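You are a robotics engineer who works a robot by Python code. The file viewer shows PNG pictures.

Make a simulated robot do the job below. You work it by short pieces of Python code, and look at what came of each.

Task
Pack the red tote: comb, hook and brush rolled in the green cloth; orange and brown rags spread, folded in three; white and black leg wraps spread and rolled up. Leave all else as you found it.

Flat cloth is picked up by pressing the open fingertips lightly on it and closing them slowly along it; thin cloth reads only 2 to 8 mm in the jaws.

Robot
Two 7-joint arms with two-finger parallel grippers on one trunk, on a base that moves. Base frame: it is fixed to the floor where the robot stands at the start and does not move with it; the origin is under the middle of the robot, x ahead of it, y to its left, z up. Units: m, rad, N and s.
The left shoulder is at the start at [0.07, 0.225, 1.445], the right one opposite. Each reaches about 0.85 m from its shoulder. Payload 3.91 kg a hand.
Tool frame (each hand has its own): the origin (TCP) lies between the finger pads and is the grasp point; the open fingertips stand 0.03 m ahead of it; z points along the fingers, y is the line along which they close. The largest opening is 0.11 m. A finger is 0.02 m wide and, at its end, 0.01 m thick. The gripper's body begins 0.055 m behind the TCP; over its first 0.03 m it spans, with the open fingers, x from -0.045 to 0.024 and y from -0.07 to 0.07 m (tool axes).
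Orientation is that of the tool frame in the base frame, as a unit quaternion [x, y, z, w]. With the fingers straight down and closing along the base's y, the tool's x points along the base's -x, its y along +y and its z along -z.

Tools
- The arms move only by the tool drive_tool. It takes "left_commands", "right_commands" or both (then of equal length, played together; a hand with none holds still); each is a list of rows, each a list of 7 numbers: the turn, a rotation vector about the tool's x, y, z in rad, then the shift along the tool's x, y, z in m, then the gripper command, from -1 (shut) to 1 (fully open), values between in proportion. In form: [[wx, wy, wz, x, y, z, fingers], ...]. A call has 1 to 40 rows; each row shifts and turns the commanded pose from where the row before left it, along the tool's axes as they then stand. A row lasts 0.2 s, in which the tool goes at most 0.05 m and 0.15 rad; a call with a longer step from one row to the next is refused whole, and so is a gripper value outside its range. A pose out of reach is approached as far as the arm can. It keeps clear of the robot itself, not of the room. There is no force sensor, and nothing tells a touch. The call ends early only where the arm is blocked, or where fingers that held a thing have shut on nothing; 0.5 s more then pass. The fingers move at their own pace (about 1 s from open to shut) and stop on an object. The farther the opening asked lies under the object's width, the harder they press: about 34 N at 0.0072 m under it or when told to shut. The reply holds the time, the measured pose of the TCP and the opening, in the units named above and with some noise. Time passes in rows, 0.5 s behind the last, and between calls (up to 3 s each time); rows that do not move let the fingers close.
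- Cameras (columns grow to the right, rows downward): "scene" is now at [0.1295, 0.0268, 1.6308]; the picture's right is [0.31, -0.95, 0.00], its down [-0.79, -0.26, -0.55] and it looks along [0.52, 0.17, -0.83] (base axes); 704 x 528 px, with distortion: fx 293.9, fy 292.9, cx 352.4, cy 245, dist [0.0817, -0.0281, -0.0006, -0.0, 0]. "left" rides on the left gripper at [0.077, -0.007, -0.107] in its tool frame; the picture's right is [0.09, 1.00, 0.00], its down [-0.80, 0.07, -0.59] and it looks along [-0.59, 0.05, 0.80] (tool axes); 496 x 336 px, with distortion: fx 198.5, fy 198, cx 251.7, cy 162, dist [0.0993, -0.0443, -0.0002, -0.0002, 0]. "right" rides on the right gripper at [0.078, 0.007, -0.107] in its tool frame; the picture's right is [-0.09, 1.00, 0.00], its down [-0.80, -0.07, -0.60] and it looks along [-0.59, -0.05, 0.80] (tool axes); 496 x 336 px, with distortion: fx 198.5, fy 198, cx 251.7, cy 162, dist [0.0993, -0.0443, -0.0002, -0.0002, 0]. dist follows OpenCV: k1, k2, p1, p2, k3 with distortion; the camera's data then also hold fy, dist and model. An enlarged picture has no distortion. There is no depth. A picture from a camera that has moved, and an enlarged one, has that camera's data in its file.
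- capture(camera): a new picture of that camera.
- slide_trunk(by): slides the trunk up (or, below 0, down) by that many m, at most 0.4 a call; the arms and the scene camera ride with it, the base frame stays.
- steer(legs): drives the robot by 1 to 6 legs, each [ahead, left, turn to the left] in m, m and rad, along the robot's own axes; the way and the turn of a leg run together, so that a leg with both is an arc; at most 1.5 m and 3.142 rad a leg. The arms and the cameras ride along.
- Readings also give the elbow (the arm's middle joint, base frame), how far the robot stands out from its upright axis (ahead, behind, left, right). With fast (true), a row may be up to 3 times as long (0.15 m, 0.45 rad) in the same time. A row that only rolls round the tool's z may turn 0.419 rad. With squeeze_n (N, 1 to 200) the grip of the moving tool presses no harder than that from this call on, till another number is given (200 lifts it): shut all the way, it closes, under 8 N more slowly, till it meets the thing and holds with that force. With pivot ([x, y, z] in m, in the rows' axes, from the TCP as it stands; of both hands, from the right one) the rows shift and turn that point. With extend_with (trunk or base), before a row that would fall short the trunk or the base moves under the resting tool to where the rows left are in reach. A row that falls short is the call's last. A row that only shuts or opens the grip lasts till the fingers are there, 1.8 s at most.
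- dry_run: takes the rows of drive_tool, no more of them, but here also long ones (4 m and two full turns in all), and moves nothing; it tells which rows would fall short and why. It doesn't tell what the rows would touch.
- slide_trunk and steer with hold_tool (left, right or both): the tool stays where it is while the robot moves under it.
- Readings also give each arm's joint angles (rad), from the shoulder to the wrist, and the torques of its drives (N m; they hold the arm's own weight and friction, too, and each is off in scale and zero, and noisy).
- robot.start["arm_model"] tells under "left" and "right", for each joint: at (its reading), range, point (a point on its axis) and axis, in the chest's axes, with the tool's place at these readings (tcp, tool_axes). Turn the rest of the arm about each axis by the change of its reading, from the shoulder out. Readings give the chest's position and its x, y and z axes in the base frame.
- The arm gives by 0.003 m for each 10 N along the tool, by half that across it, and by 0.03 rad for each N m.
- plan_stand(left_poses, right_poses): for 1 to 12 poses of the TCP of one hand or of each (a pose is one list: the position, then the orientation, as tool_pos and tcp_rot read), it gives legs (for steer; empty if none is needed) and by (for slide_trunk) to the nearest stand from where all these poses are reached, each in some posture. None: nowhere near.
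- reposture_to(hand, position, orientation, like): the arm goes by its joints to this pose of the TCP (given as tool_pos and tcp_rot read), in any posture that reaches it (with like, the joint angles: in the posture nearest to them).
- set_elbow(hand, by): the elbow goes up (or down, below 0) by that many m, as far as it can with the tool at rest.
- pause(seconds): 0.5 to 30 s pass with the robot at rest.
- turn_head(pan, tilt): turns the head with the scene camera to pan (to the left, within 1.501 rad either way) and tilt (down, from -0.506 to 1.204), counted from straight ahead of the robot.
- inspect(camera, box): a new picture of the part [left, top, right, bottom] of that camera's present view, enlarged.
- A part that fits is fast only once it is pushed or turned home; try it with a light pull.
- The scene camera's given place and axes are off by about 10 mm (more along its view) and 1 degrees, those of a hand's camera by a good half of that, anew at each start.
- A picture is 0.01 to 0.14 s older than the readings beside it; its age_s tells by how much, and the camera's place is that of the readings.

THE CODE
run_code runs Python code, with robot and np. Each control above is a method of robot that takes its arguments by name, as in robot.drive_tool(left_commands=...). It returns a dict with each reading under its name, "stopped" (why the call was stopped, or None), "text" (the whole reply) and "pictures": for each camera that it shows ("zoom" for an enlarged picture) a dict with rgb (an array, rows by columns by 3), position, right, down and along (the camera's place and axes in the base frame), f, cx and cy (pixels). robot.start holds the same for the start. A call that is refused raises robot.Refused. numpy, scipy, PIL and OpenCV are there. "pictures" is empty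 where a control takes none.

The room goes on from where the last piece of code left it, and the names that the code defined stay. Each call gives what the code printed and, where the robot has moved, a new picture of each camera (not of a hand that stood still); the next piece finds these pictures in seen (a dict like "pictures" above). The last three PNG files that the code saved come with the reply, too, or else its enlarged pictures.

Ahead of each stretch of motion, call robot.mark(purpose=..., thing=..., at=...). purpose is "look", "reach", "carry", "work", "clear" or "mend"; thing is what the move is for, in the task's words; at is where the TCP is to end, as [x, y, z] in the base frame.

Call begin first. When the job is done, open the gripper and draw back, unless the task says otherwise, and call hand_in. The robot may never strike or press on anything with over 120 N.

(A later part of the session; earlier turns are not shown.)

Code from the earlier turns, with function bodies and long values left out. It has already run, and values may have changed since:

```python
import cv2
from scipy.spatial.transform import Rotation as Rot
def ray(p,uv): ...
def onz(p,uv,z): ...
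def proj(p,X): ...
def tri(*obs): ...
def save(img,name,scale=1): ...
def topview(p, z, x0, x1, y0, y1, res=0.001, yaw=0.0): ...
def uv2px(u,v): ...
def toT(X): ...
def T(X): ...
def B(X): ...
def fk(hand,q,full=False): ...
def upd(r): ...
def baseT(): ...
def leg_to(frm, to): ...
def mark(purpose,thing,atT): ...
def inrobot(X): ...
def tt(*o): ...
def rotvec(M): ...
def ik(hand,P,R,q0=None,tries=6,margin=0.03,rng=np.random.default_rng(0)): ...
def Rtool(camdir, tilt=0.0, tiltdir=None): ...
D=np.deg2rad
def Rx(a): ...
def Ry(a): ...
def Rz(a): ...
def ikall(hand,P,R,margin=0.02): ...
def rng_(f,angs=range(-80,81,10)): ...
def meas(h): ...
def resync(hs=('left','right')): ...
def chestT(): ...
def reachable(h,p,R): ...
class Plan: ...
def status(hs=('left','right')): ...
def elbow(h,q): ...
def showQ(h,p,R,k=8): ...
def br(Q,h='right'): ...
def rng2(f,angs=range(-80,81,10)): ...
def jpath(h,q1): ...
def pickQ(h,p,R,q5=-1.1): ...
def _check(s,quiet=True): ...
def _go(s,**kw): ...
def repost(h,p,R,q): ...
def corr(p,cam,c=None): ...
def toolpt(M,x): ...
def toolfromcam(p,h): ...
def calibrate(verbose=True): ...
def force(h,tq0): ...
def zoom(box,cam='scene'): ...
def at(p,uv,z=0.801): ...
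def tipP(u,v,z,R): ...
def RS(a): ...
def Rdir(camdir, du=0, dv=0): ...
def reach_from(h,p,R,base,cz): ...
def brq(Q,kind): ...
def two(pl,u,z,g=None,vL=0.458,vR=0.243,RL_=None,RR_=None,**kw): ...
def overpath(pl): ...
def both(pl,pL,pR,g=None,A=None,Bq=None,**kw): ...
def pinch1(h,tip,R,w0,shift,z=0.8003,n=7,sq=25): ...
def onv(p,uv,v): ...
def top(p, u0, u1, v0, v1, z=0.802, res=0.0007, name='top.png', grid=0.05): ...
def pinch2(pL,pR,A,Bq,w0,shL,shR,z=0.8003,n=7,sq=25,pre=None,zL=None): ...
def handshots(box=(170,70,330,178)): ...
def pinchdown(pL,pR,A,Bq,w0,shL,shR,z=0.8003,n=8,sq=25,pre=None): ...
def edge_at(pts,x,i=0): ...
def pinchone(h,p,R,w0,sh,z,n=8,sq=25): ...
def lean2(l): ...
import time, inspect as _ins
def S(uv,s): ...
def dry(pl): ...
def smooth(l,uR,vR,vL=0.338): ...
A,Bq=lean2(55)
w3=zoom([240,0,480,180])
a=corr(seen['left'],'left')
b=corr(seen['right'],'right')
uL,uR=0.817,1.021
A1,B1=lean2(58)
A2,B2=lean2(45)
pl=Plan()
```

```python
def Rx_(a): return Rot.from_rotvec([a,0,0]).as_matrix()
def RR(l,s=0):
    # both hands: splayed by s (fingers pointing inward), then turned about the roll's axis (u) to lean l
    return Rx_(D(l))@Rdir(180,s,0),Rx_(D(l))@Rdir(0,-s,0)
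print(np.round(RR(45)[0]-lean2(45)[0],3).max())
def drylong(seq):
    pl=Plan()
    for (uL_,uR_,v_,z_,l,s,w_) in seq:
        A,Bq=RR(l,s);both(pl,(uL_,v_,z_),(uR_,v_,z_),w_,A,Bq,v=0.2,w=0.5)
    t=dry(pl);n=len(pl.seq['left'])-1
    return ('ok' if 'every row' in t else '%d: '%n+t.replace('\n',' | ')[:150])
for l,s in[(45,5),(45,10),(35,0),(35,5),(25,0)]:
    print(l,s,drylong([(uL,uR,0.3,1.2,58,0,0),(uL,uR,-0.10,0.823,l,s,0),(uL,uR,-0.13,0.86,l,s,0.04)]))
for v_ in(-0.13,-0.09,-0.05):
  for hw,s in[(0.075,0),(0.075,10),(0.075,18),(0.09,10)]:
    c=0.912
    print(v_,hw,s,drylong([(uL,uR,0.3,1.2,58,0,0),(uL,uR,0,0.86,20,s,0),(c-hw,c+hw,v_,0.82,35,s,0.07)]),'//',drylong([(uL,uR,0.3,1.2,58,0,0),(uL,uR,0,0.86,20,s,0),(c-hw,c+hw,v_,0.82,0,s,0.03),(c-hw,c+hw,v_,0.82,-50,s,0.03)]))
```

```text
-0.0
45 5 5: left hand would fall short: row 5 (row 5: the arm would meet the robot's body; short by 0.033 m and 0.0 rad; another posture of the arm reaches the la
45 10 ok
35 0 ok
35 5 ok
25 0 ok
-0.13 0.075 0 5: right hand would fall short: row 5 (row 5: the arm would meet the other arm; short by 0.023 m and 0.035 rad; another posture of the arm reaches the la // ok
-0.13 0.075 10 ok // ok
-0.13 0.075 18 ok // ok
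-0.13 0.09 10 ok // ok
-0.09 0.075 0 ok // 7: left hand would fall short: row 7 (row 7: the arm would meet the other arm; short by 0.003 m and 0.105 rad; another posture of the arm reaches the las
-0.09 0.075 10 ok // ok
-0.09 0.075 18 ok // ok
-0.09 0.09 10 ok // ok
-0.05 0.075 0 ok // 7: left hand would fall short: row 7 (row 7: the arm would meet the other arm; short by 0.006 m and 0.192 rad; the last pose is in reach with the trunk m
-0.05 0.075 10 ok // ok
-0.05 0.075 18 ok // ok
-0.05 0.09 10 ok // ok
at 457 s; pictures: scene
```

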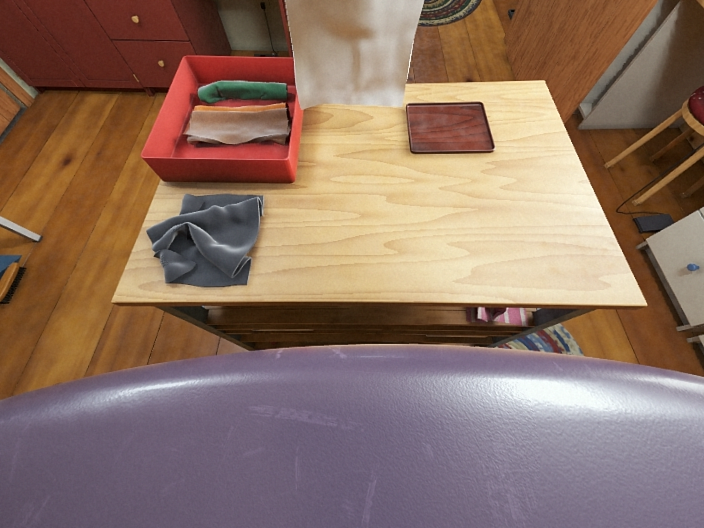

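```python
A1,B1=lean2(58);A2,B2=RR(36,4)
pl=Plan()
both(pl,(uL,0.38,1.25),(uR,0.38,1.25),0.0,A1,B1,v=0.03,ease=True)
both(pl,(uL,0.29,1.187),(uR,0.29,1.187),0.0,A1,B1,v=0.022)
both(pl,(uL,-0.06,0.85),(uR,-0.06,0.85),0.0,A2,B2,v=0.03)
both(pl,(uL,-0.098,0.821),(uR,-0.098,0.821),0.0,A2,B2,v=0.018)
mark('work','white leg wrap',(0.919,-0.116,0.845))
pl.go(squeeze_n=25)
w3=zoom([230,100,500,302]);save(w3['rgb'],'w3.png',1.4)
```

```text
left at [ 0.8158 -0.1147  0.8462] err mm [0.8 0.9 1. ] rot err [0.003 0.003 0.001] w 0.0044 q [ 1.66  0.31 -2.28  2.27 -1.1  -0.96  1.88]
right at [ 1.0198 -0.1143  0.8463] err mm [-3.3  1.2  1.1] rot err [0.    0.001 0.001] w 0.0044 q [ 1.63  0.57 -2.29  2.33 -0.91 -1.03  1.52]
at 464 s; pictures: scene, right, left, w3.png
```

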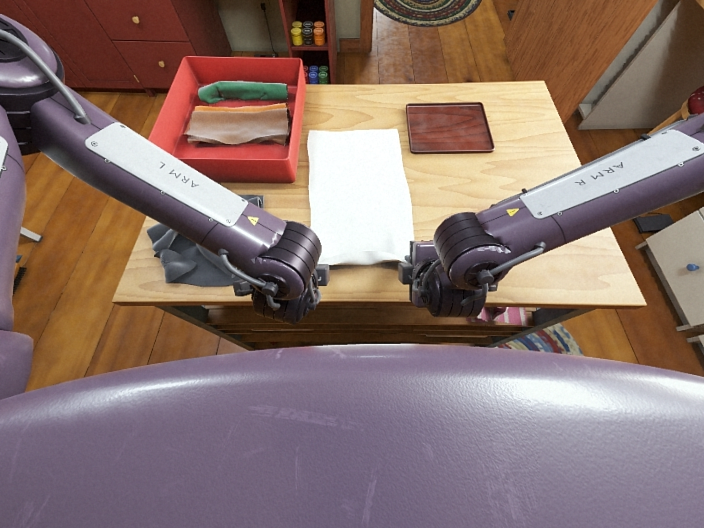

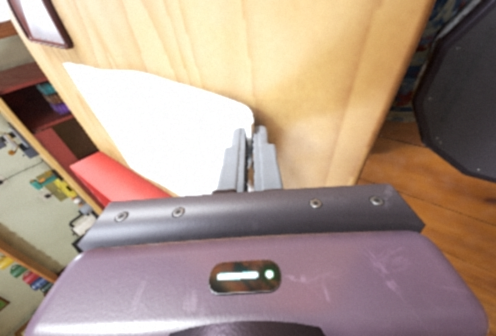

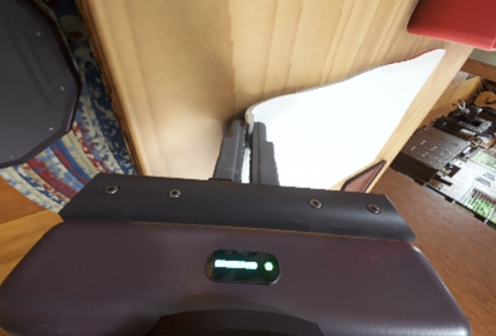

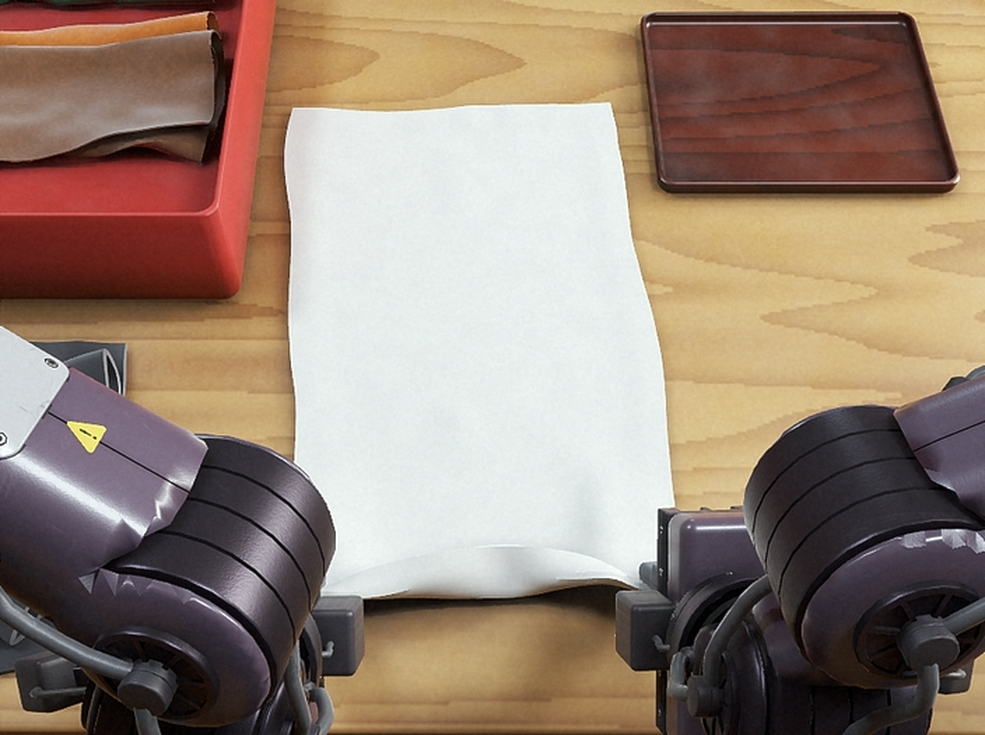

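```python
mark('clear','white leg wrap',(0.915,-0.125,0.90))
pl=Plan()
both(pl,(uL,-0.100,0.821),(uR,-0.100,0.821),0.044,n=3).hold(1)
both(pl,(uL,-0.122,0.846),(uR,-0.122,0.846),0.05,v=0.018)
A,Bq=RR(15,10)
both(pl,(0.838,-0.12,0.875),(0.99,-0.12,0.875),0.06,A,Bq,v=0.02)
pl.go(squeeze_n=25)
w3=zoom([260,110,470,290]);save(w3['rgb'],'w3.png',1.3)
a,b=handshots((150,40,350,175))
```

```text
left at [ 0.8325 -0.1273  0.9041] err mm [-0.3  0.3  0.6] rot err [ 0.001 -0.005  0.005] w 0.0598 q [ 1.83  0.58 -2.07  2.34 -1.01 -0.35  1.63]
right at [ 0.9934 -0.1279  0.9042] err mm [-1.9 -0.3  0.7] rot err [-0.002  0.004 -0.001] w 0.0595 q [ 1.7   0.74 -1.96  2.36 -1.1  -0.38  1.52]
at 467 s; pictures: scene, right, left, w3.png, hands.png
```

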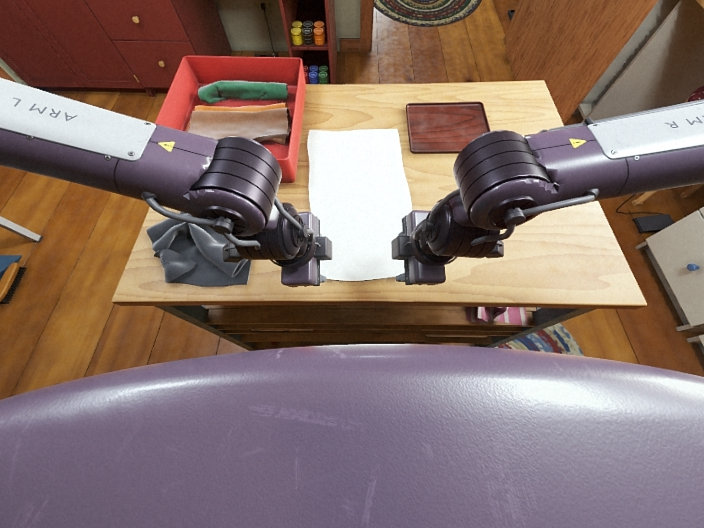

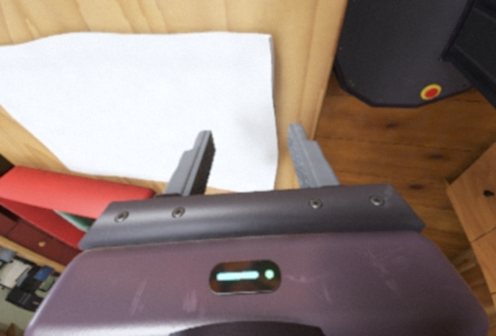

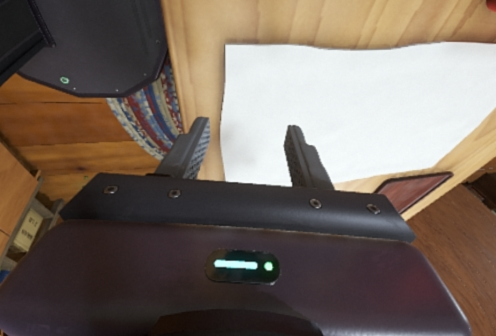

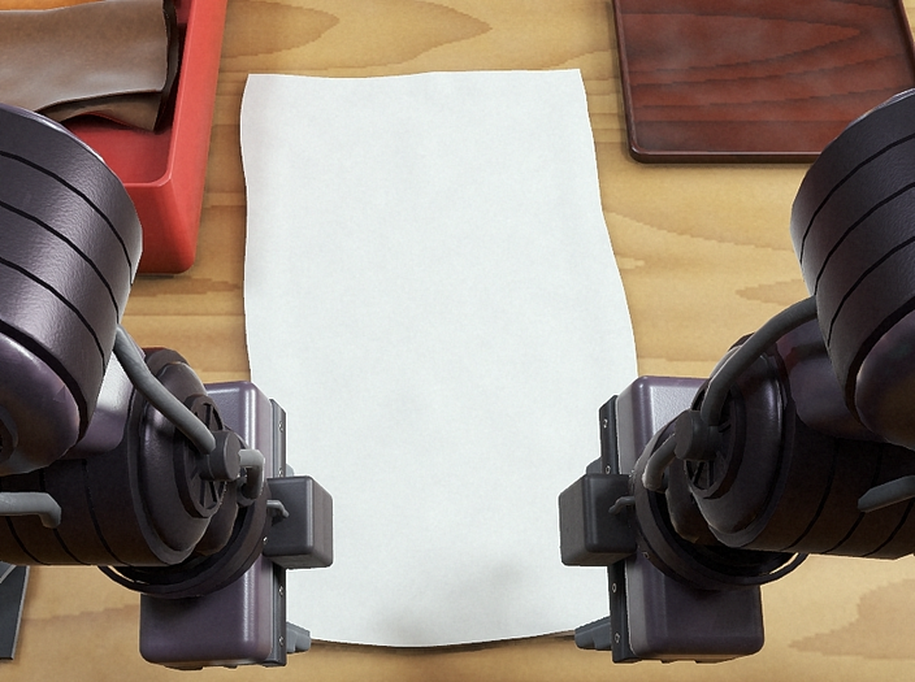

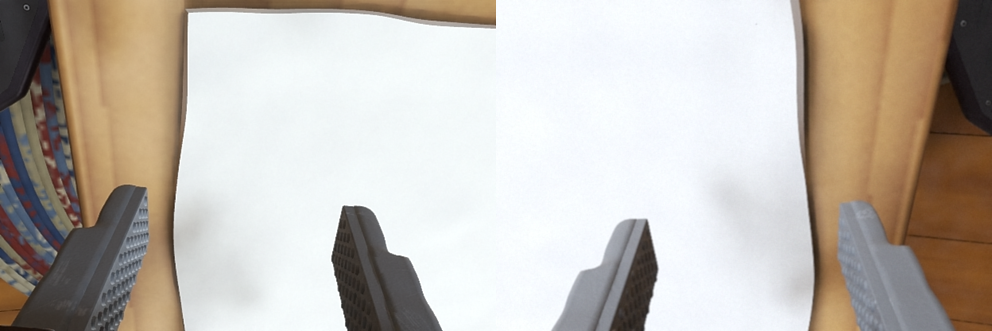

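```python
fa=corr(seen['left'],'left');fb=corr(seen['right'],'right')
print('L',[at(a,uv,0.805) for uv in[(189,13),(186,100),(177,190),(175,250),(186,325)]])
print('R',[at(b,(x-496,y),0.805) for x,y in[(791,2),(798,100),(805,200),(814,270),(811,325)]])
print('corners',at(fa,(225,45),0.805),at(fb,(270,34),0.805),at(w3,S((247,74),1.3),0.805),at(w3,S((581,69),1.3),0.805))
print('scene edge',[at(w3,S(uv,1.3),0.805) for uv in[(315,638),(400,645),(480,643),(570,630)]])
# height of the near edge in the middle, from both hand cameras
for u in (0.84,0.87,0.91,0.95,0.98):
    print(u,[np.round(proj(q,B(np.array([[u,v_,0.805]])))[0]) for q in(a,b) for v_ in(-0.135,)])
print('table edge',at(a,(68,150),0.8),at(b,(935-496,100),0.8))
```

```text
L [array([ 0.7988, -0.1257,  0.805 ]), array([ 0.8303, -0.1267,  0.805 ]), array([ 0.8727, -0.1309,  0.805 ]), array([ 0.9091, -0.1324,  0.805 ]), array([ 0.9698, -0.1268,  0.805 ])]
R [array([ 1.0362, -0.1236,  0.805 ]), array([ 1.0015, -0.1256,  0.805 ]), array([ 0.954 , -0.1284,  0.805 ]), array([ 0.91 , -0.133,  0.805]), array([ 0.8651, -0.1318,  0.805 ])]
corners [ 0.7985 -0.1264  0.805 ] [ 1.041  -0.1242  0.805 ] [0.7824 0.3162 0.805 ] [1.0286 0.3167 0.805 ]
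scene edge [array([ 0.8453, -0.1277,  0.805 ]), array([ 0.8922, -0.1324,  0.805 ]), array([ 0.9363, -0.1319,  0.805 ]), array([ 0.9864, -0.1249,  0.805 ])]
0.84 [array([166., 123.]), array([320., 352.])]
0.87 [array([168., 185.]), array([321., 320.])]
0.91 [array([170., 252.]), array([322., 270.])]
0.95 [array([172., 304.]), array([323., 208.])]
0.98 [array([173., 337.]), array([325., 150.])]
table edge [ 0.8532 -0.175   0.8   ] [ 1.0007 -0.1772  0.8   ]
at 467 s; pictures: none, as the robot has not moved
```

```python
class Sim:
    # side view (v,z) of a strip; z=0 is the table. Explicit springs with stick-slip friction.
    def __init__(s,L=0.443,t=0.004,Lb=0.017,ds=0.0074,v0=0.0,mu=(0.5,0.6,1.0)):
        n=int(round(L/ds))+1;s.ds=L/(n-1);s.n=n;s.t=t;s.mu=mu
        s.x=np.stack([v0+np.arange(n)*s.ds,np.full(n,t/2)],1);s.v=np.zeros((n,2))
        s.kb=9.81*Lb**3/s.ds**2;s.dt=5e-4;s.ks=1.2e6;s.kc=4e5
        s.ft=np.zeros(n);s.fc=np.zeros((n,2));s.ff=np.zeros((2,n));s.hand=None;s.frames=[]
        I,J=np.meshgrid(np.arange(n),np.arange(n-1),indexing='ij');s.far=(J>I+1)|(J<I-2)
    def fingers(s,h):
        c=np.array(h[:2]);l=D(h[2]);a=np.array([np.sin(l),-np.cos(l)]);y=np.array([np.cos(l),np.sin(l)])
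        return [(c+sg*y*(h[3]/2+0.005)-a*0.04,a,y) for sg in(-1,1)]
    def pairs(s):
        m=(s.x[1:]+s.x[:-1])/2;d=np.linalg.norm(s.x[:,None]-m[None],axis=2);d[~s.far]=9
        e=s.x[1:]-s.x[:-1];tn=np.gradient(s.x,axis=0);r=m[None]-s.x[:,None]
        side=tn[:,None,0]*r[...,1]-tn[:,None,1]*r[...,0]>0
        w=np.clip(np.einsum('ijk,jk->ij',s.x[:,None]-s.x[None,:-1],e)/np.sum(e*e,1),0,1)
        dd=np.linalg.norm(s.x[:,None]-s.x[None,:-1]-w[...,None]*e[None],axis=2);dd[~s.far]=9
        j0=np.argmin(np.where(side,dd,9),1);j1=np.argmin(np.where(~side,dd,9),1);ar=np.arange(s.n)
        ok=np.stack([np.where(side,dd,9)[ar,j0],np.where(~side,dd,9)[ar,j1]],1)<s.t+0.003
        s.fc[~ok]=0;s.pi,s.pk=np.nonzero(ok);s.pj=np.stack([j0,j1],1)[ok]
    def step(s,h0,h1):
        x,v,dt,n=s.x,s.v,s.dt,s.n;F=np.zeros((n,2));F[:,1]-=9.81;F-=6*v
        e=x[1:]-x[:-1];l=np.hypot(e[:,0],e[:,1]);u=e/l[:,None];dv=v[1:]-v[:-1]
        f=(s.ks*(l-s.ds)+120*np.sum(dv*u,1))[:,None]*u
        nr=np.stack([-u[:,1],u[:,0]],1);om=np.sum(dv*nr,1)/l
        th=np.arctan2(u[:-1,0]*u[1:,1]-u[:-1,1]*u[1:,0],np.sum(u[:-1]*u[1:],1))
        M=np.r_[0,s.kb*(th+0.002*(om[1:]-om[:-1])),0];f+=((M[:-1]-M[1:])/l)[:,None]*nr
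        F[:-1]+=f;F[1:]-=f
        N=np.maximum(0,s.kc*(s.t/2-x[:,1])-200*v[:,1])*(x[:,1]<s.t/2);F[:,1]+=N
        s.ft=np.clip(s.ft-s.kc*v[:,0]*dt,-s.mu[0]*N,s.mu[0]*N);F[:,0]+=s.ft
        i,j,k=s.pi,s.pj,s.pk
        if len(i):
            w=np.clip(np.sum((x[i]-x[j])*u[j],1)/l[j],0,1)[:,None];r=x[i]-x[j]-w*e[j];d=np.hypot(r[:,0],r[:,1])+1e-9;nn=r/d[:,None];tn=np.stack([-nn[:,1],nn[:,0]],1)
            rv=v[i]-v[j]-w*dv[j];N=np.maximum(0,0.5*s.kc*(s.t-d)-60*np.sum(rv*nn,1))*(d<s.t)
            ft=np.clip(s.fc[i,k]-0.3*s.kc*np.sum(rv*tn,1)*dt,-s.mu[1]*N,s.mu[1]*N);s.fc[i,k]=ft
            f=N[:,None]*nn+ft[:,None]*tn;idx=np.r_[i,j,j+1];ff=np.concatenate([f,-(1-w)*f,-w*f])
            F[:,0]+=np.bincount(idx,ff[:,0],n);F[:,1]+=np.bincount(idx,ff[:,1],n)
        if h1 is not None:
            for q,((c,a,y),(c0,a0,y0)) in enumerate(zip(h1,h0)):
                r=x-c;pa=r@a;py=r@y;qa=np.clip(pa,-0.04,0.038);qy=np.clip(py,-0.003,0.003);da=pa-qa;dy=py-qy;d=np.hypot(da,dy)+1e-9
                m=d<0.002+s.t/2;s.ff[q,~m]=0
                if m.any():
                    nn=(da[m,None]*a+dy[m,None]*y)/d[m,None];tn=np.stack([-nn[:,1],nn[:,0]],1)
                    rv=v[m]-(x[m]-(c0+pa[m,None]*a0+py[m,None]*y0))/dt
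                    N=np.maximum(0,s.kc*(0.002+s.t/2-d[m])-100*np.sum(rv*nn,1))
                    ft=np.clip(s.ff[q,m]-0.6*s.kc*np.sum(rv*tn,1)*dt,-s.mu[2]*N,s.mu[2]*N);s.ff[q,m]=ft
                    F[m]+=N[:,None]*nn+ft[:,None]*tn
        v+=F*dt;x+=v*dt
    def move(s,h,T_,snap=1):
        h=np.array(h,float);a=h if s.hand is None else s.hand;N=int(T_/s.dt);f0=s.fingers(a)
        for k in range(N):
            if k%6==0:s.pairs()
            hh=a+(h-a)*(k+1)/N;f1=s.fingers(hh);s.step(f0,f1);f0=f1
            if snap and (k+1)%(N//snap)==0: s.frames.append((s.x.copy(),hh.copy()))
        s.hand=h;return s
    def show(s,name='sim.png',v0=-0.04,v1=0.2,cols=5,fr=None):
        sc=280/(v1-v0);ims=[]
        for x,h in (fr or s.frames):
            im=np.full((130,280,3),255,np.uint8);P=lambda p:np.round(np.stack([(p[...,0]-v0)*sc,122-p[...,1]*sc],-1)*8).astype(np.int32)
            cv2.line(im,(0,122),(280,122),(150,100,0),1)
            for g in np.arange(np.ceil(v0/0.05)*0.05,v1,0.05): cv2.line(im,(int((g-v0)*sc),122),(int((g-v0)*sc),129),(0,0,0),1)
            for c,a,y in s.fingers(h): cv2.fillPoly(im,[P(np.array([c+i*0.04*a+j*0.005*y for i,j in((1,1),(1,-1),(-1,-1),(-1,1))]))],(170,170,170),cv2.LINE_AA,3)
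            cv2.polylines(im,[P(x)],False,(0,0,200),2,cv2.LINE_AA,3);cv2.circle(im,tuple(int(q) for q in P(x[0])//8),2,(255,0,0),-1);im[:,-1]=0;ims.append(im)
        while len(ims)%cols: ims.append(np.full_like(ims[0],255))
        save(np.concatenate([np.concatenate(ims[i:i+cols],1) for i in range(0,len(ims),cols)],0),name)
import copy
t0=time.time()
s=Sim()
s.move((0.016,0.02,-3,0.042),0.05,0).move((0.016,0.0015,-3,0.042),0.2).move((0.010,0.0025,-3,0.0055),0.8,2)
s1=copy.deepcopy(s)
s.move((0.03,0.035,-25,0.0055),0.4).move((0.075,0.035,-50,0.0055),0.4).move((0.095,0.022,-50,0.0055),0.3).move((0.088,0.031,-50,0.03),0.3).move((0.125,0.06,-50,0.03),0.4,2).move((0.125,0.06,-50,0.03),0.6,2)
s.show();print(time.time()-t0)
```

```text
5.1336658000946045
at 467 s; pictures: sim.png
```

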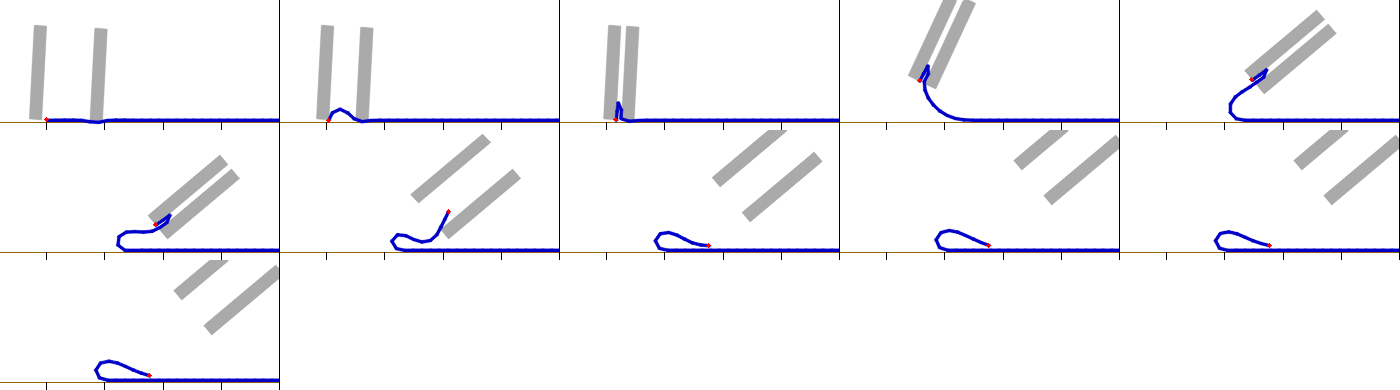

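```python
def ext(s):
    x=s.x;tn=np.diff(x,axis=0);ang=np.unwrap(np.arctan2(tn[::-1,1],tn[::-1,0]))[::-1]
    up=x[:,1]>s.t*0.5+0.002;up[-3:]=False
    k=np.nonzero(up)[0].max();c=x[:k+1]
    return x[:,0].min()-s.t/2,c[:,0].max()+s.t/2,c[:,1].max()+s.t/2,np.degrees(ang[0]-ang[-1])/360,x[-1,0]
def between(s,h):
    # thickness of cloth that lies between the fingers, as a count of crossings
    c=np.array(h[:2]);l=D(h[2]);a=np.array([np.sin(l),-np.cos(l)]);y=np.array([np.cos(l),np.sin(l)]);best=0
    for dd in(0.002,0.006,0.012,0.02):
        pa=(s.x-c)@a+dd;py=(s.x-c)@y;cr=(pa[1:]*pa[:-1]<0)&(np.abs(py[1:])<h[3]/2+0.001);best=max(best,cr.sum())
    return best
def nearfix(pn,l,w):  # tip centre when the near finger's inner tip corner is at pn
    return (pn[0]+w/2*np.cos(D(l)),pn[1]+w/2*np.sin(D(l)),l,w)
def farfix(pf,l,w): return (pf[0]-w/2*np.cos(D(l)),pf[1]-w/2*np.sin(D(l)),l,w)
def close(s,fn,w0,wmin=0.0,sp=0.06):
    w=w0
    while True:
        lim=max(wmin,between(s,s.hand)*s.t-0.0012,0.003)
        if w<=lim+1e-4:break
        w2=max(lim,w-0.003);s.move(fn(w2),max(0.01,(w-w2)/sp),0);w=w2
    s.frames.append((s.x.copy(),s.hand.copy()));return w
def flip(s,a0=35,depth=0.035,H=0.04,X=0.075,ze=0.025,a1=-50,wmin=0):
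    vr,vf,h,_,_=ext(s);pn=(vr-0.002,0.01*np.sin(D(a0))+0.0005)
    w0=max(depth*np.cos(D(a0))+(h-pn[1])*np.sin(D(a0))+0.008,(h+0.004-pn[1])/np.sin(D(a0))*0.8)
    hh=np.array(nearfix(pn,a0,w0));s.hand=hh+[-0.01,0.05,0,0];s.move(hh,0.25)
    w=close(s,lambda w:nearfix(pn,a0,w),w0,wmin);c=s.hand.copy()
    s.move((c[0]+0.25*X,H*0.85,a0+(a1-a0)*0.35,w),0.3,0).move((c[0]+0.6*X,H,a0+(a1-a0)*0.7,w),0.3).move((c[0]+X,ze,a1,w),0.3)
    e=s.hand;pf=(e[0]+w/2*np.cos(D(a1)),e[1]+w/2*np.sin(D(a1)));s.move(farfix(pf,a1,w+0.018),0.2,0)
    s.move(s.hand+[0.035,0.03,0,0],0.3,0).move(s.hand+[0,0.03,0,0],0.5)
    print(np.round(ext(s),3),'w',round(w,4))
s2=copy.deepcopy(s);print(ext(s2))
t0=time.time();s=copy.deepcopy(s2);s.frames=[]
flip(s,H=0.04,X=0.08,ze=0.022)
flip(s,H=0.045,X=0.085,ze=0.028)
flip(s,H=0.05,X=0.09,ze=0.03)
flip(s,H=0.05,X=0.09,ze=0.034)
s.show(v0=0.0,v1=0.36);print(time.time()-t0)
```

```text
(np.float64(0.03973368066441343), np.float64(0.08967874759848325), np.float64(0.020266803147655665), np.float64(-0.5483157025272456), np.float64(0.4304142947231084))
[ 0.038  0.085  0.02  -0.562  0.43 ] w 0.003
[ 0.048  0.105  0.02  -0.51   0.43 ] w 0.0068
[ 0.046  0.104  0.019 -0.504  0.43 ] w 0.003
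[ 0.049  0.104  0.024 -0.588  0.43 ] w 0.003
15.161607027053833
at 467 s; pictures: sim.png
```

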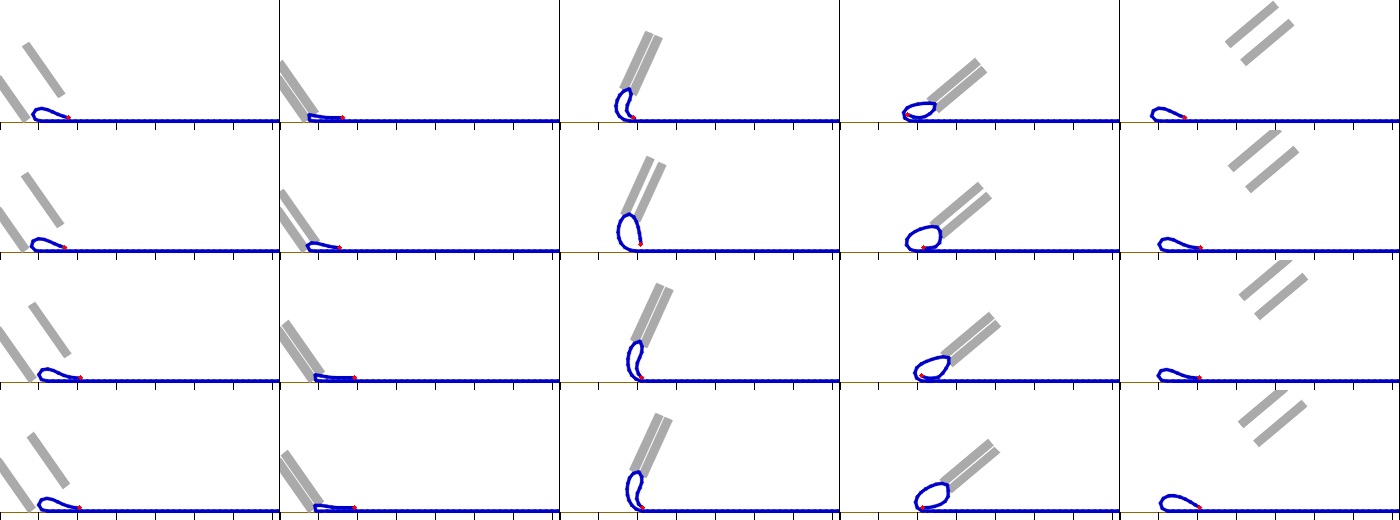

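```python
def spiral(r0,turns,**kw):
    s=Sim(**kw);th=np.linspace(0,2*np.pi*turns,2000);r=r0+s.t*1.02*th/(2*np.pi);ph=th-th[-1]-np.pi/2
    P=np.stack([r*np.cos(ph),r[-1]+s.t/2+r*np.sin(ph)],1);P=np.r_[P,[[0.5,s.t/2]]];P[:,0]+=0.1
    d=np.r_[0,np.cumsum(np.linalg.norm(np.diff(P,axis=0),axis=1))];q=np.arange(s.n)*s.ds
    s.x=np.stack([np.interp(q,d,P[:,0]),np.interp(q,d,P[:,1])],1);return s
fr=[];t0=time.time()
for r0 in(0.008,0.013,0.02):
    for tn in(1.25,1.5,2,2.5,2.8):
        s=spiral(r0,tn);s.move((0,0.2,0,0.03),1.5);fr+=s.frames;print(r0,tn,np.round(ext(s),3))
s.show(fr=fr);print(time.time()-t0)
```

```text
Traceback (most recent call last):
  File "code148", line 9, in <module>
    s=spiral(r0,tn);s.move((0,0.2,0,0.03),1.5);fr+=s.frames;print(r0,tn,np.round(ext(s),3))
                                                                                 ~~~^^^
  File "code147", line 4, in ext
    k=np.nonzero(up)[0].max();c=x[:k+1]
ValueError: zero-size array to reduction operation maximum which has no identity
at 467 s; pictures: none, as the robot has not moved
```

```python
_ext=ext
def ext(s):
    try: return np.array(_ext(s))
    except ValueError: return np.zeros(5)
fr=[];t0=time.time()
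for r0 in(0.008,0.013,0.02):
    for tn in(1.25,1.5,2,2.5,2.8):
        s=spiral(r0,tn);s.move((0,0.2,0,0.03),1.5);fr+=s.frames;print(r0,tn,np.round(ext(s),3))
s.show(fr=fr);print(time.time()-t0)
```

```text
0.008 1.25 [0. 0. 0. 0. 0.]
0.008 1.5 [0. 0. 0. 0. 0.]
0.008 2 [0. 0. 0. 0. 0.]
0.008 2.5 [-0.056 -0.013  0.02  -0.574  0.337]
0.008 2.8 [-0.085 -0.037  0.024 -0.604  0.301]
0.013 1.25 [ 0.03   0.077  0.02  -0.556  0.421]
0.013 1.5 [ 0.003  0.054  0.02  -0.542  0.392]
0.013 2 [-0.034  0.016  0.032 -0.884  0.328]
0.013 2.5 [-0.015  0.044  0.029 -1.588  0.258]
0.013 2.8 [-0.01   0.051  0.033 -2.003  0.214]
0.02 1.25 [ 0.03   0.096  0.027 -1.003  0.366]
0.02 1.5 [-0.007  0.063  0.026 -1.002  0.326]
0.02 2 [ 0.046  0.119  0.031 -1.991  0.24 ]
0.02 2.5 [ 0.005  0.085  0.03  -1.998  0.149]
0.02 2.8 [ 0.049  0.132  0.031 -2.489  0.09 ]
20.41063904762268
at 467 s; pictures: sim.png
```

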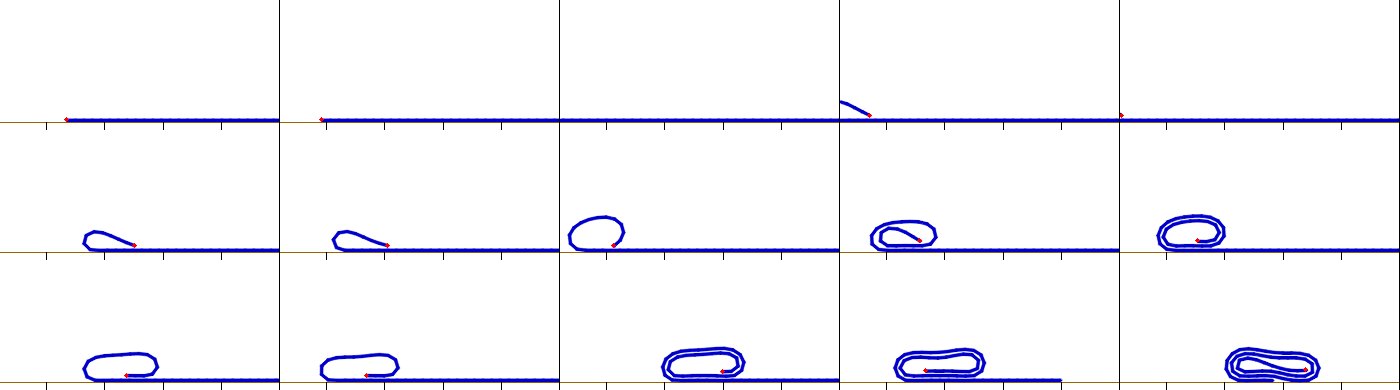

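```python
cL,cR=0.847,0.993;SP=8
def P2(pl,v_,z_,l,w_,dv=0.0,s=None,**kw):
    A,Bq=RR(l,SP if s is None else s)
    return both(pl,(cL,v_-dv,z_),(cR,v_+dv,z_),w_,A,Bq,**kw)
def farfixT(v_,z_,l,w0,w1): return v_-(w1-w0)/2*np.cos(D(l)),z_-(w1-w0)/2*np.sin(D(l))
# dry run of the whole first stroke
pl=Plan();P2(pl,-0.111,0.803,3.3,0.042,v=0.2);P2(pl,-0.095,0.838,-22,0.0);P2(pl,-0.055,0.838,-45,0.0);P2(pl,-0.03,0.822,-48,0.0);P2(pl,0.0,0.86,-35,0.03);P2(pl,-0.06,0.89,10,0.06)
print(dry(pl))
A,Bq=RR(3.3,SP)
mark('reach','white leg wrap',(0.92,-0.12,0.832))
pl=Plan();both(pl,(cL,-0.112,0.822),(cR,-0.110,0.822),0.042,A,Bq,v=0.02)
pinchdown((cL,-0.112),(cR,-0.110),A,Bq,0.042,(0,-0.009),(0,-0.009),z=0.8003,n=8,pre=pl)
a,b=handshots((130,20,370,182))
```

```text
left hand would fall short: row 11 (row 11: joint 3 at its end (1 is at the shoulder); short by 0.016 m and 0.035 rad; another posture of the arm reaches the last pose; with extend_with the robot looks for a place from which the rows are in reach)
right hand would fall short: row 11 (row 11: joint 3 at its end (1 is at the shoulder); short by 0.016 m and 0.035 rad; another posture of the arm reach
left at [ 0.8429 -0.1216  0.8339] err mm [0.  1.1 2.6] rot err [ 0.007 -0.002  0.001] w 0.0049 q [ 1.68  0.47 -2.13  2.08 -0.92 -0.2   1.51]
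right at [ 0.9943 -0.1198  0.8356] err mm [-2.8  0.9  4.3] rot err [0.008 0.008 0.   ] w 0.0042 q [ 1.57  0.66 -2.02  2.12 -1.02 -0.25  1.37]
at 472 s; pictures: scene, right, left, hands.png
```

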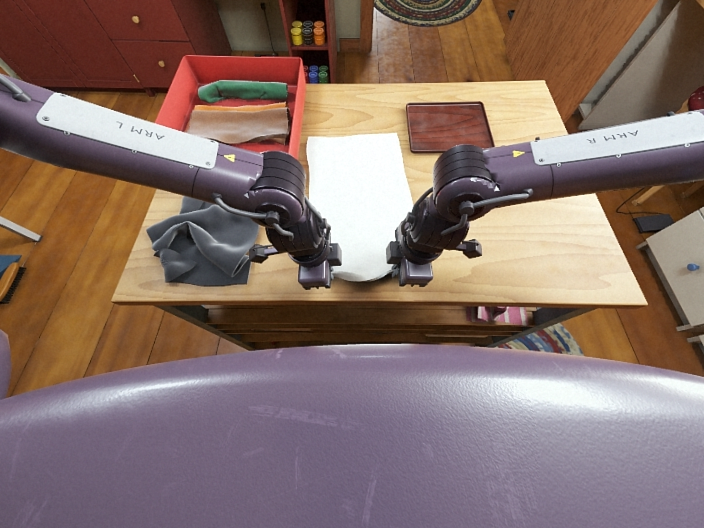

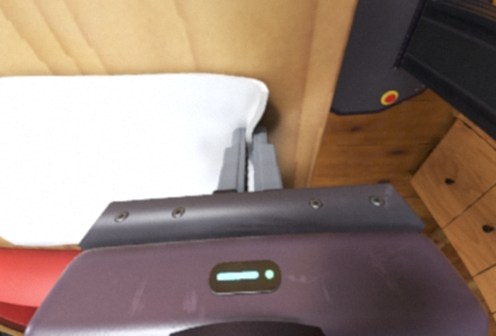

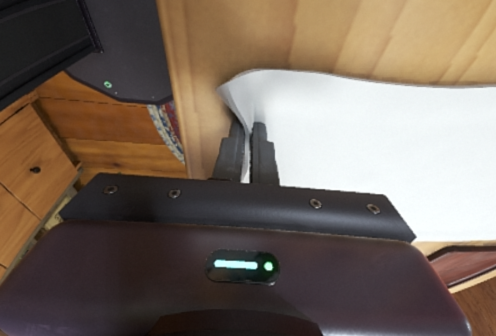

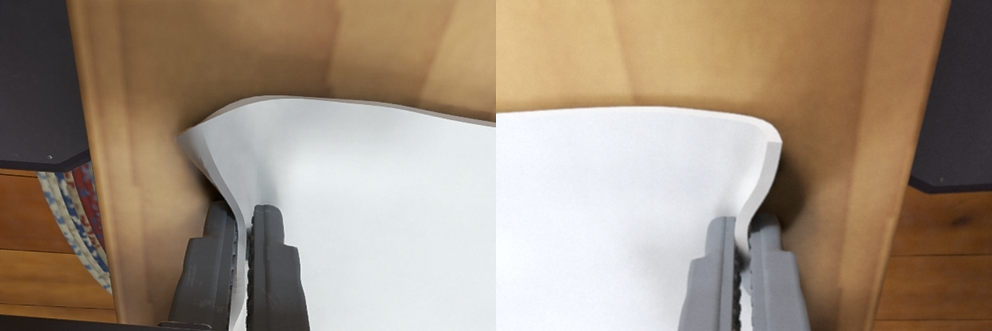

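```python
def stroke1(l,ve):
    pl=Plan();P2(pl,-0.108,0.830,-15,0.0,v=0.02);P2(pl,-0.07,0.838,-38,0.0,v=0.02);P2(pl,ve,0.822,l,0.0,v=0.018)
    v2,z2=farfixT(ve,0.822,l,0.005,0.026);P2(pl,v2,z2,l,0.026,n=2).hold(2)
    P2(pl,ve+0.018,0.852,l+12,0.034,v=0.02);P2(pl,-0.06,0.885,5,0.06,v=0.03)
    return pl
for l,ve in[(-45,-0.045),(-42,-0.04),(-40,-0.035),(-36,-0.035)]: print(l,ve,dry(stroke1(l,ve))[:120])
```

```text
-45 -0.045 every row is in reach
-42 -0.04 every row is in reach
-40 -0.035 every row is in reach
-36 -0.035 every row is in reach
at 472 s; pictures: scene
```

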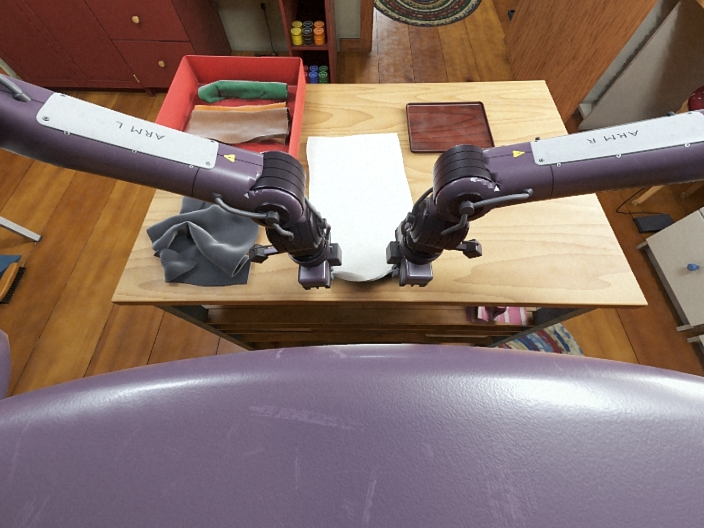

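```python
mark('work','white leg wrap',(0.92,-0.018,0.844))
pl=Plan();P2(pl,-0.108,0.830,-15,0.0,v=0.02);P2(pl,-0.07,0.840,-36,0.0,v=0.02);P2(pl,-0.038,0.822,-42,0.0,v=0.018)
pl.go(squeeze_n=25)
a,b=handshots((130,20,370,182))
w3=zoom([290,190,450,310]);save(w3['rgb'],'w3.png',1.3)
```

```text
left at [ 0.8422 -0.0175  0.8446] err mm [-0.6  0.6  0.5] rot err [ 0.006 -0.003  0.005] w 0.0044 q [ 1.58 -0.08 -2.48  0.87 -1.21  1.25  0.89]
right at [ 0.9955 -0.018   0.8445] err mm [-1.7  0.1  0.4] rot err [0.005 0.004 0.001] w 0.0031 q [ 1.59 -0.01 -2.48  0.91 -1.26  1.22  0.8 ]
at 474 s; pictures: scene, right, left, hands.png, w3.png
```

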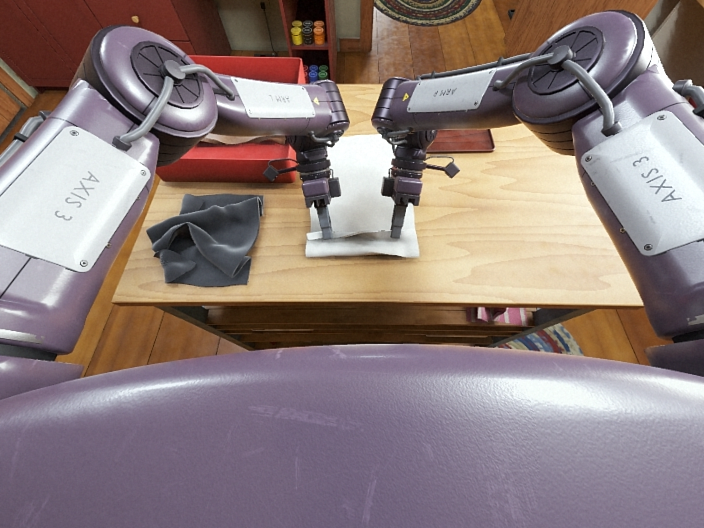

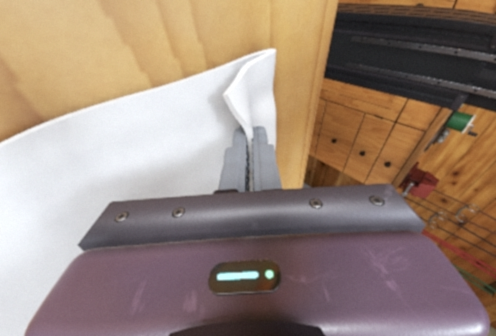

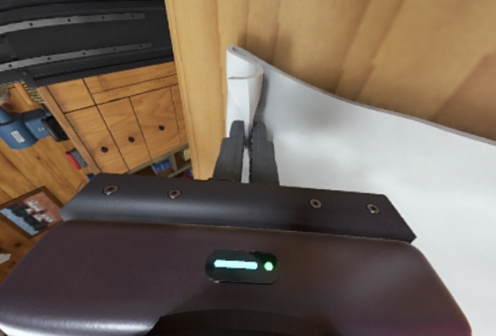

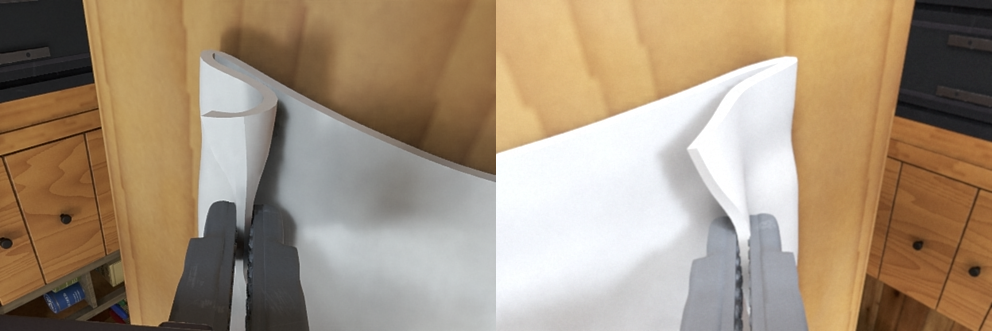

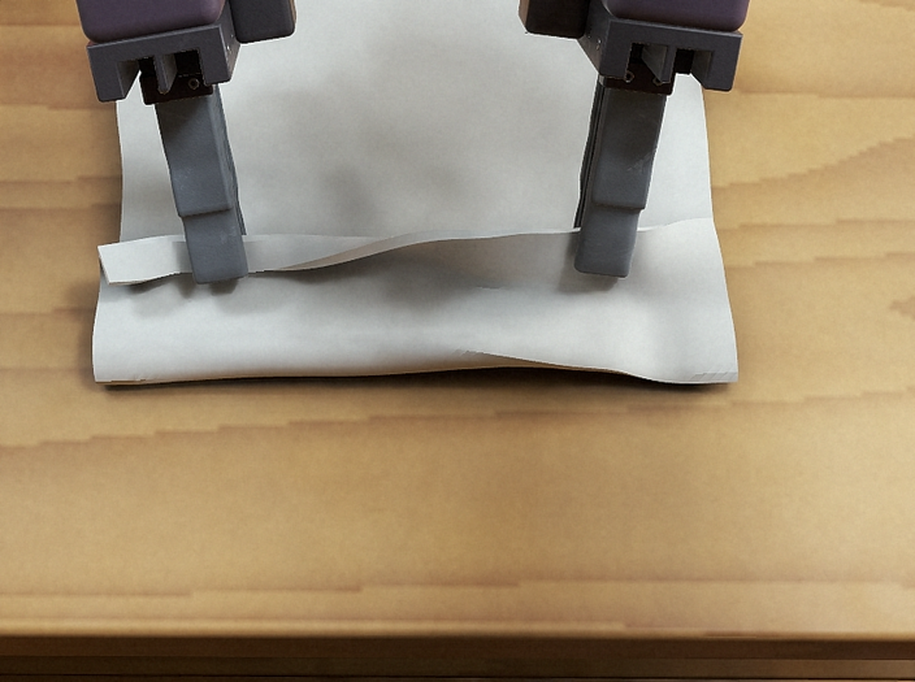

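```python
mark('work','white leg wrap',(0.92,-0.075,0.885))
l=-42;ve=-0.038
pl=Plan();v2,z2=farfixT(ve,0.822,l,0.005,0.026);P2(pl,v2,z2,l,0.026,n=2).hold(2)
P2(pl,ve+0.02,0.848,l+8,0.032,v=0.018);P2(pl,-0.035,0.868,-10,0.045,v=0.03);P2(pl,-0.062,0.858,15,0.05,v=0.03)
pl.go(squeeze_n=25)
a,b=handshots((130,0,370,162))
w3=zoom([290,190,450,310]);save(w3['rgb'],'w3.png',1.3)
```

```text
left at [ 0.8423 -0.0692  0.8874] err mm [-0.5  0.5  0.7] rot err [ 0.003 -0.003  0.004] w 0.0504 q [ 1.81  0.5  -2.09  2.12 -0.96 -0.28  1.52]
right at [ 0.9951 -0.0692  0.8874] err mm [-2.   0.5  0.7] rot err [ 0.003 -0.001  0.002] w 0.0502 q [ 1.8   0.64 -2.1   2.16 -0.97 -0.29  1.42]
at 477 s; pictures: scene, right, left, hands.png, w3.png
```

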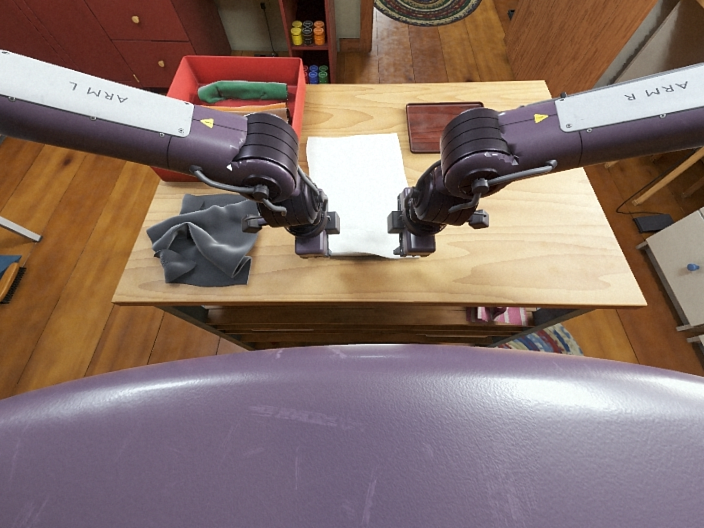

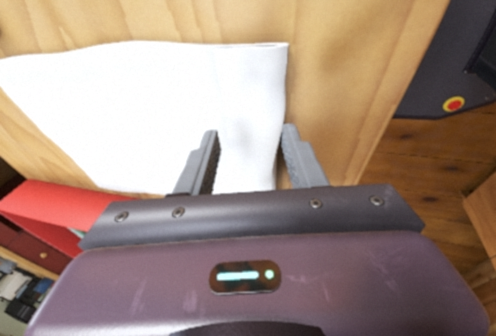

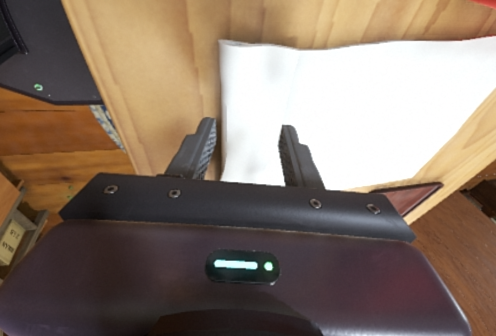

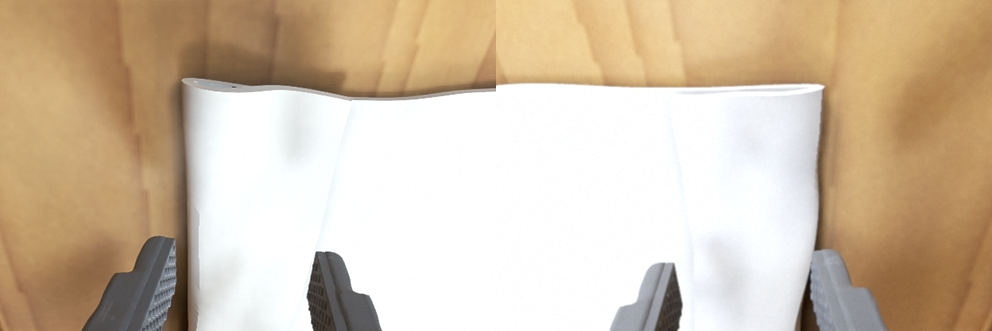

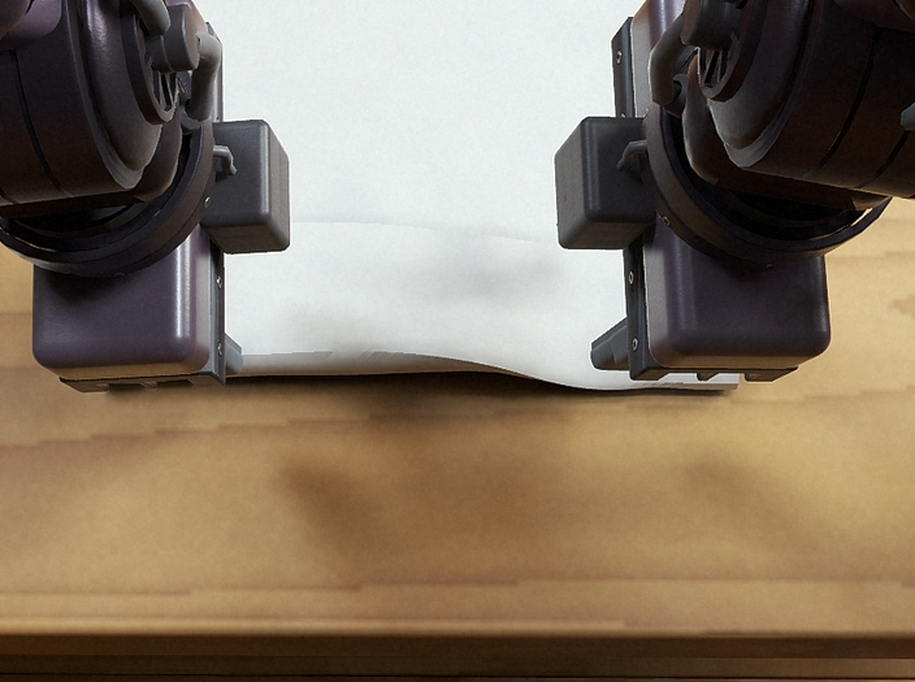

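```python
print('fold L',[at(a,uv,0.81) for uv in[(183,81),(186,150),(188,220),(190,320)]])
print('edge L',[at(a,uv,0.809) for uv in[(351,100),(336,180),(322,250)]])
print('fold R',[at(b,(x-496,y),0.808) for x,y in[(824,87),(819,150),(817,210),(800,320)]])
print('edge R',[at(b,(x-496,y),0.809) for x,y in[(670,95),(682,180),(692,260)]])
print('tri R',tt((b,(824-496,87)),(w3,S((738,386),1.3))))
print('scene fold',[at(w3,S(uv,1.3),0.808) for uv in[(250,376),(400,374),(480,372),(590,389),(738,387)]])
a2=zoom([205,25,305,92],'left');b2=zoom([205,25,305,92],'right');save(np.concatenate([a2['rgb'],b2['rgb']],1),'hands.png',1.3)
```

```text
fold L [array([ 0.7969, -0.0762,  0.81  ]), array([ 0.8218, -0.0755,  0.81  ]), array([ 0.8538, -0.075 ,  0.81  ]), array([ 0.9173, -0.0745,  0.81  ])]
edge L [array([ 0.8021, -0.0071,  0.809 ]), array([ 0.8366, -0.005 ,  0.809 ]), array([ 0.8761, -0.0031,  0.809 ])]
fold R [array([ 1.0437, -0.0833,  0.808 ]), array([ 1.021 , -0.0823,  0.808 ]), array([ 0.9945, -0.0824,  0.808 ]), array([ 0.9261, -0.0752,  0.808 ])]
edge R [array([ 1.0421, -0.0225,  0.809 ]), array([ 1.0067, -0.0205,  0.809 ]), array([ 0.9621, -0.0172,  0.809 ])]
tri R (array([ 1.0437, -0.0832,  0.808 ]), [0.0001, 0.0001])
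scene fold [array([ 0.8569, -0.0762,  0.808 ]), array([ 0.9146, -0.0762,  0.808 ]), array([ 0.9453, -0.0757,  0.808 ]), array([ 0.987 , -0.0836,  0.808 ]), array([ 1.0436, -0.0835,  0.808 ])]
at 477 s; pictures: hands.png
```

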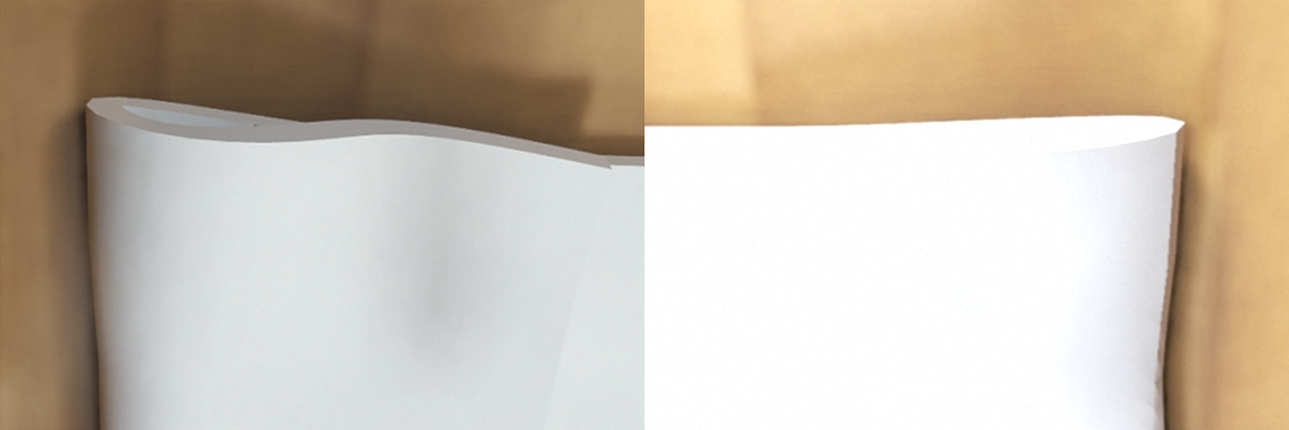

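```python
mark('work','white leg wrap',(0.92,-0.085,0.836))
pl=Plan();P2(pl,-0.064,0.824,10,0.040,dv=-0.004,v=0.02);P2(pl,-0.064,0.8040,10,0.040,dv=-0.004,v=0.01).hold(1)
P2(pl,-0.079,0.8065,10,0.0,dv=-0.004,n=7).hold(2)
pl.go(squeeze_n=12)
a,b=handshots((150,40,350,175))
w3=zoom([290,190,450,310]);save(w3['rgb'],'w3.png',1.3)
```

```text
left at [ 0.8425 -0.0794  0.8368] err mm [-0.3  0.8  1. ] rot err [ 0.005 -0.003  0.002] w 0.014 q [ 1.68  0.48 -2.13  2.02 -0.9  -0.28  1.44]
right at [ 0.9953 -0.0874  0.837 ] err mm [-1.8  0.8  1.2] rot err [0.002 0.002 0.003] w 0.0109 q [ 1.69  0.61 -2.15  2.09 -0.89 -0.3   1.36]
at 481 s; pictures: scene, right, left, hands.png, w3.png
```

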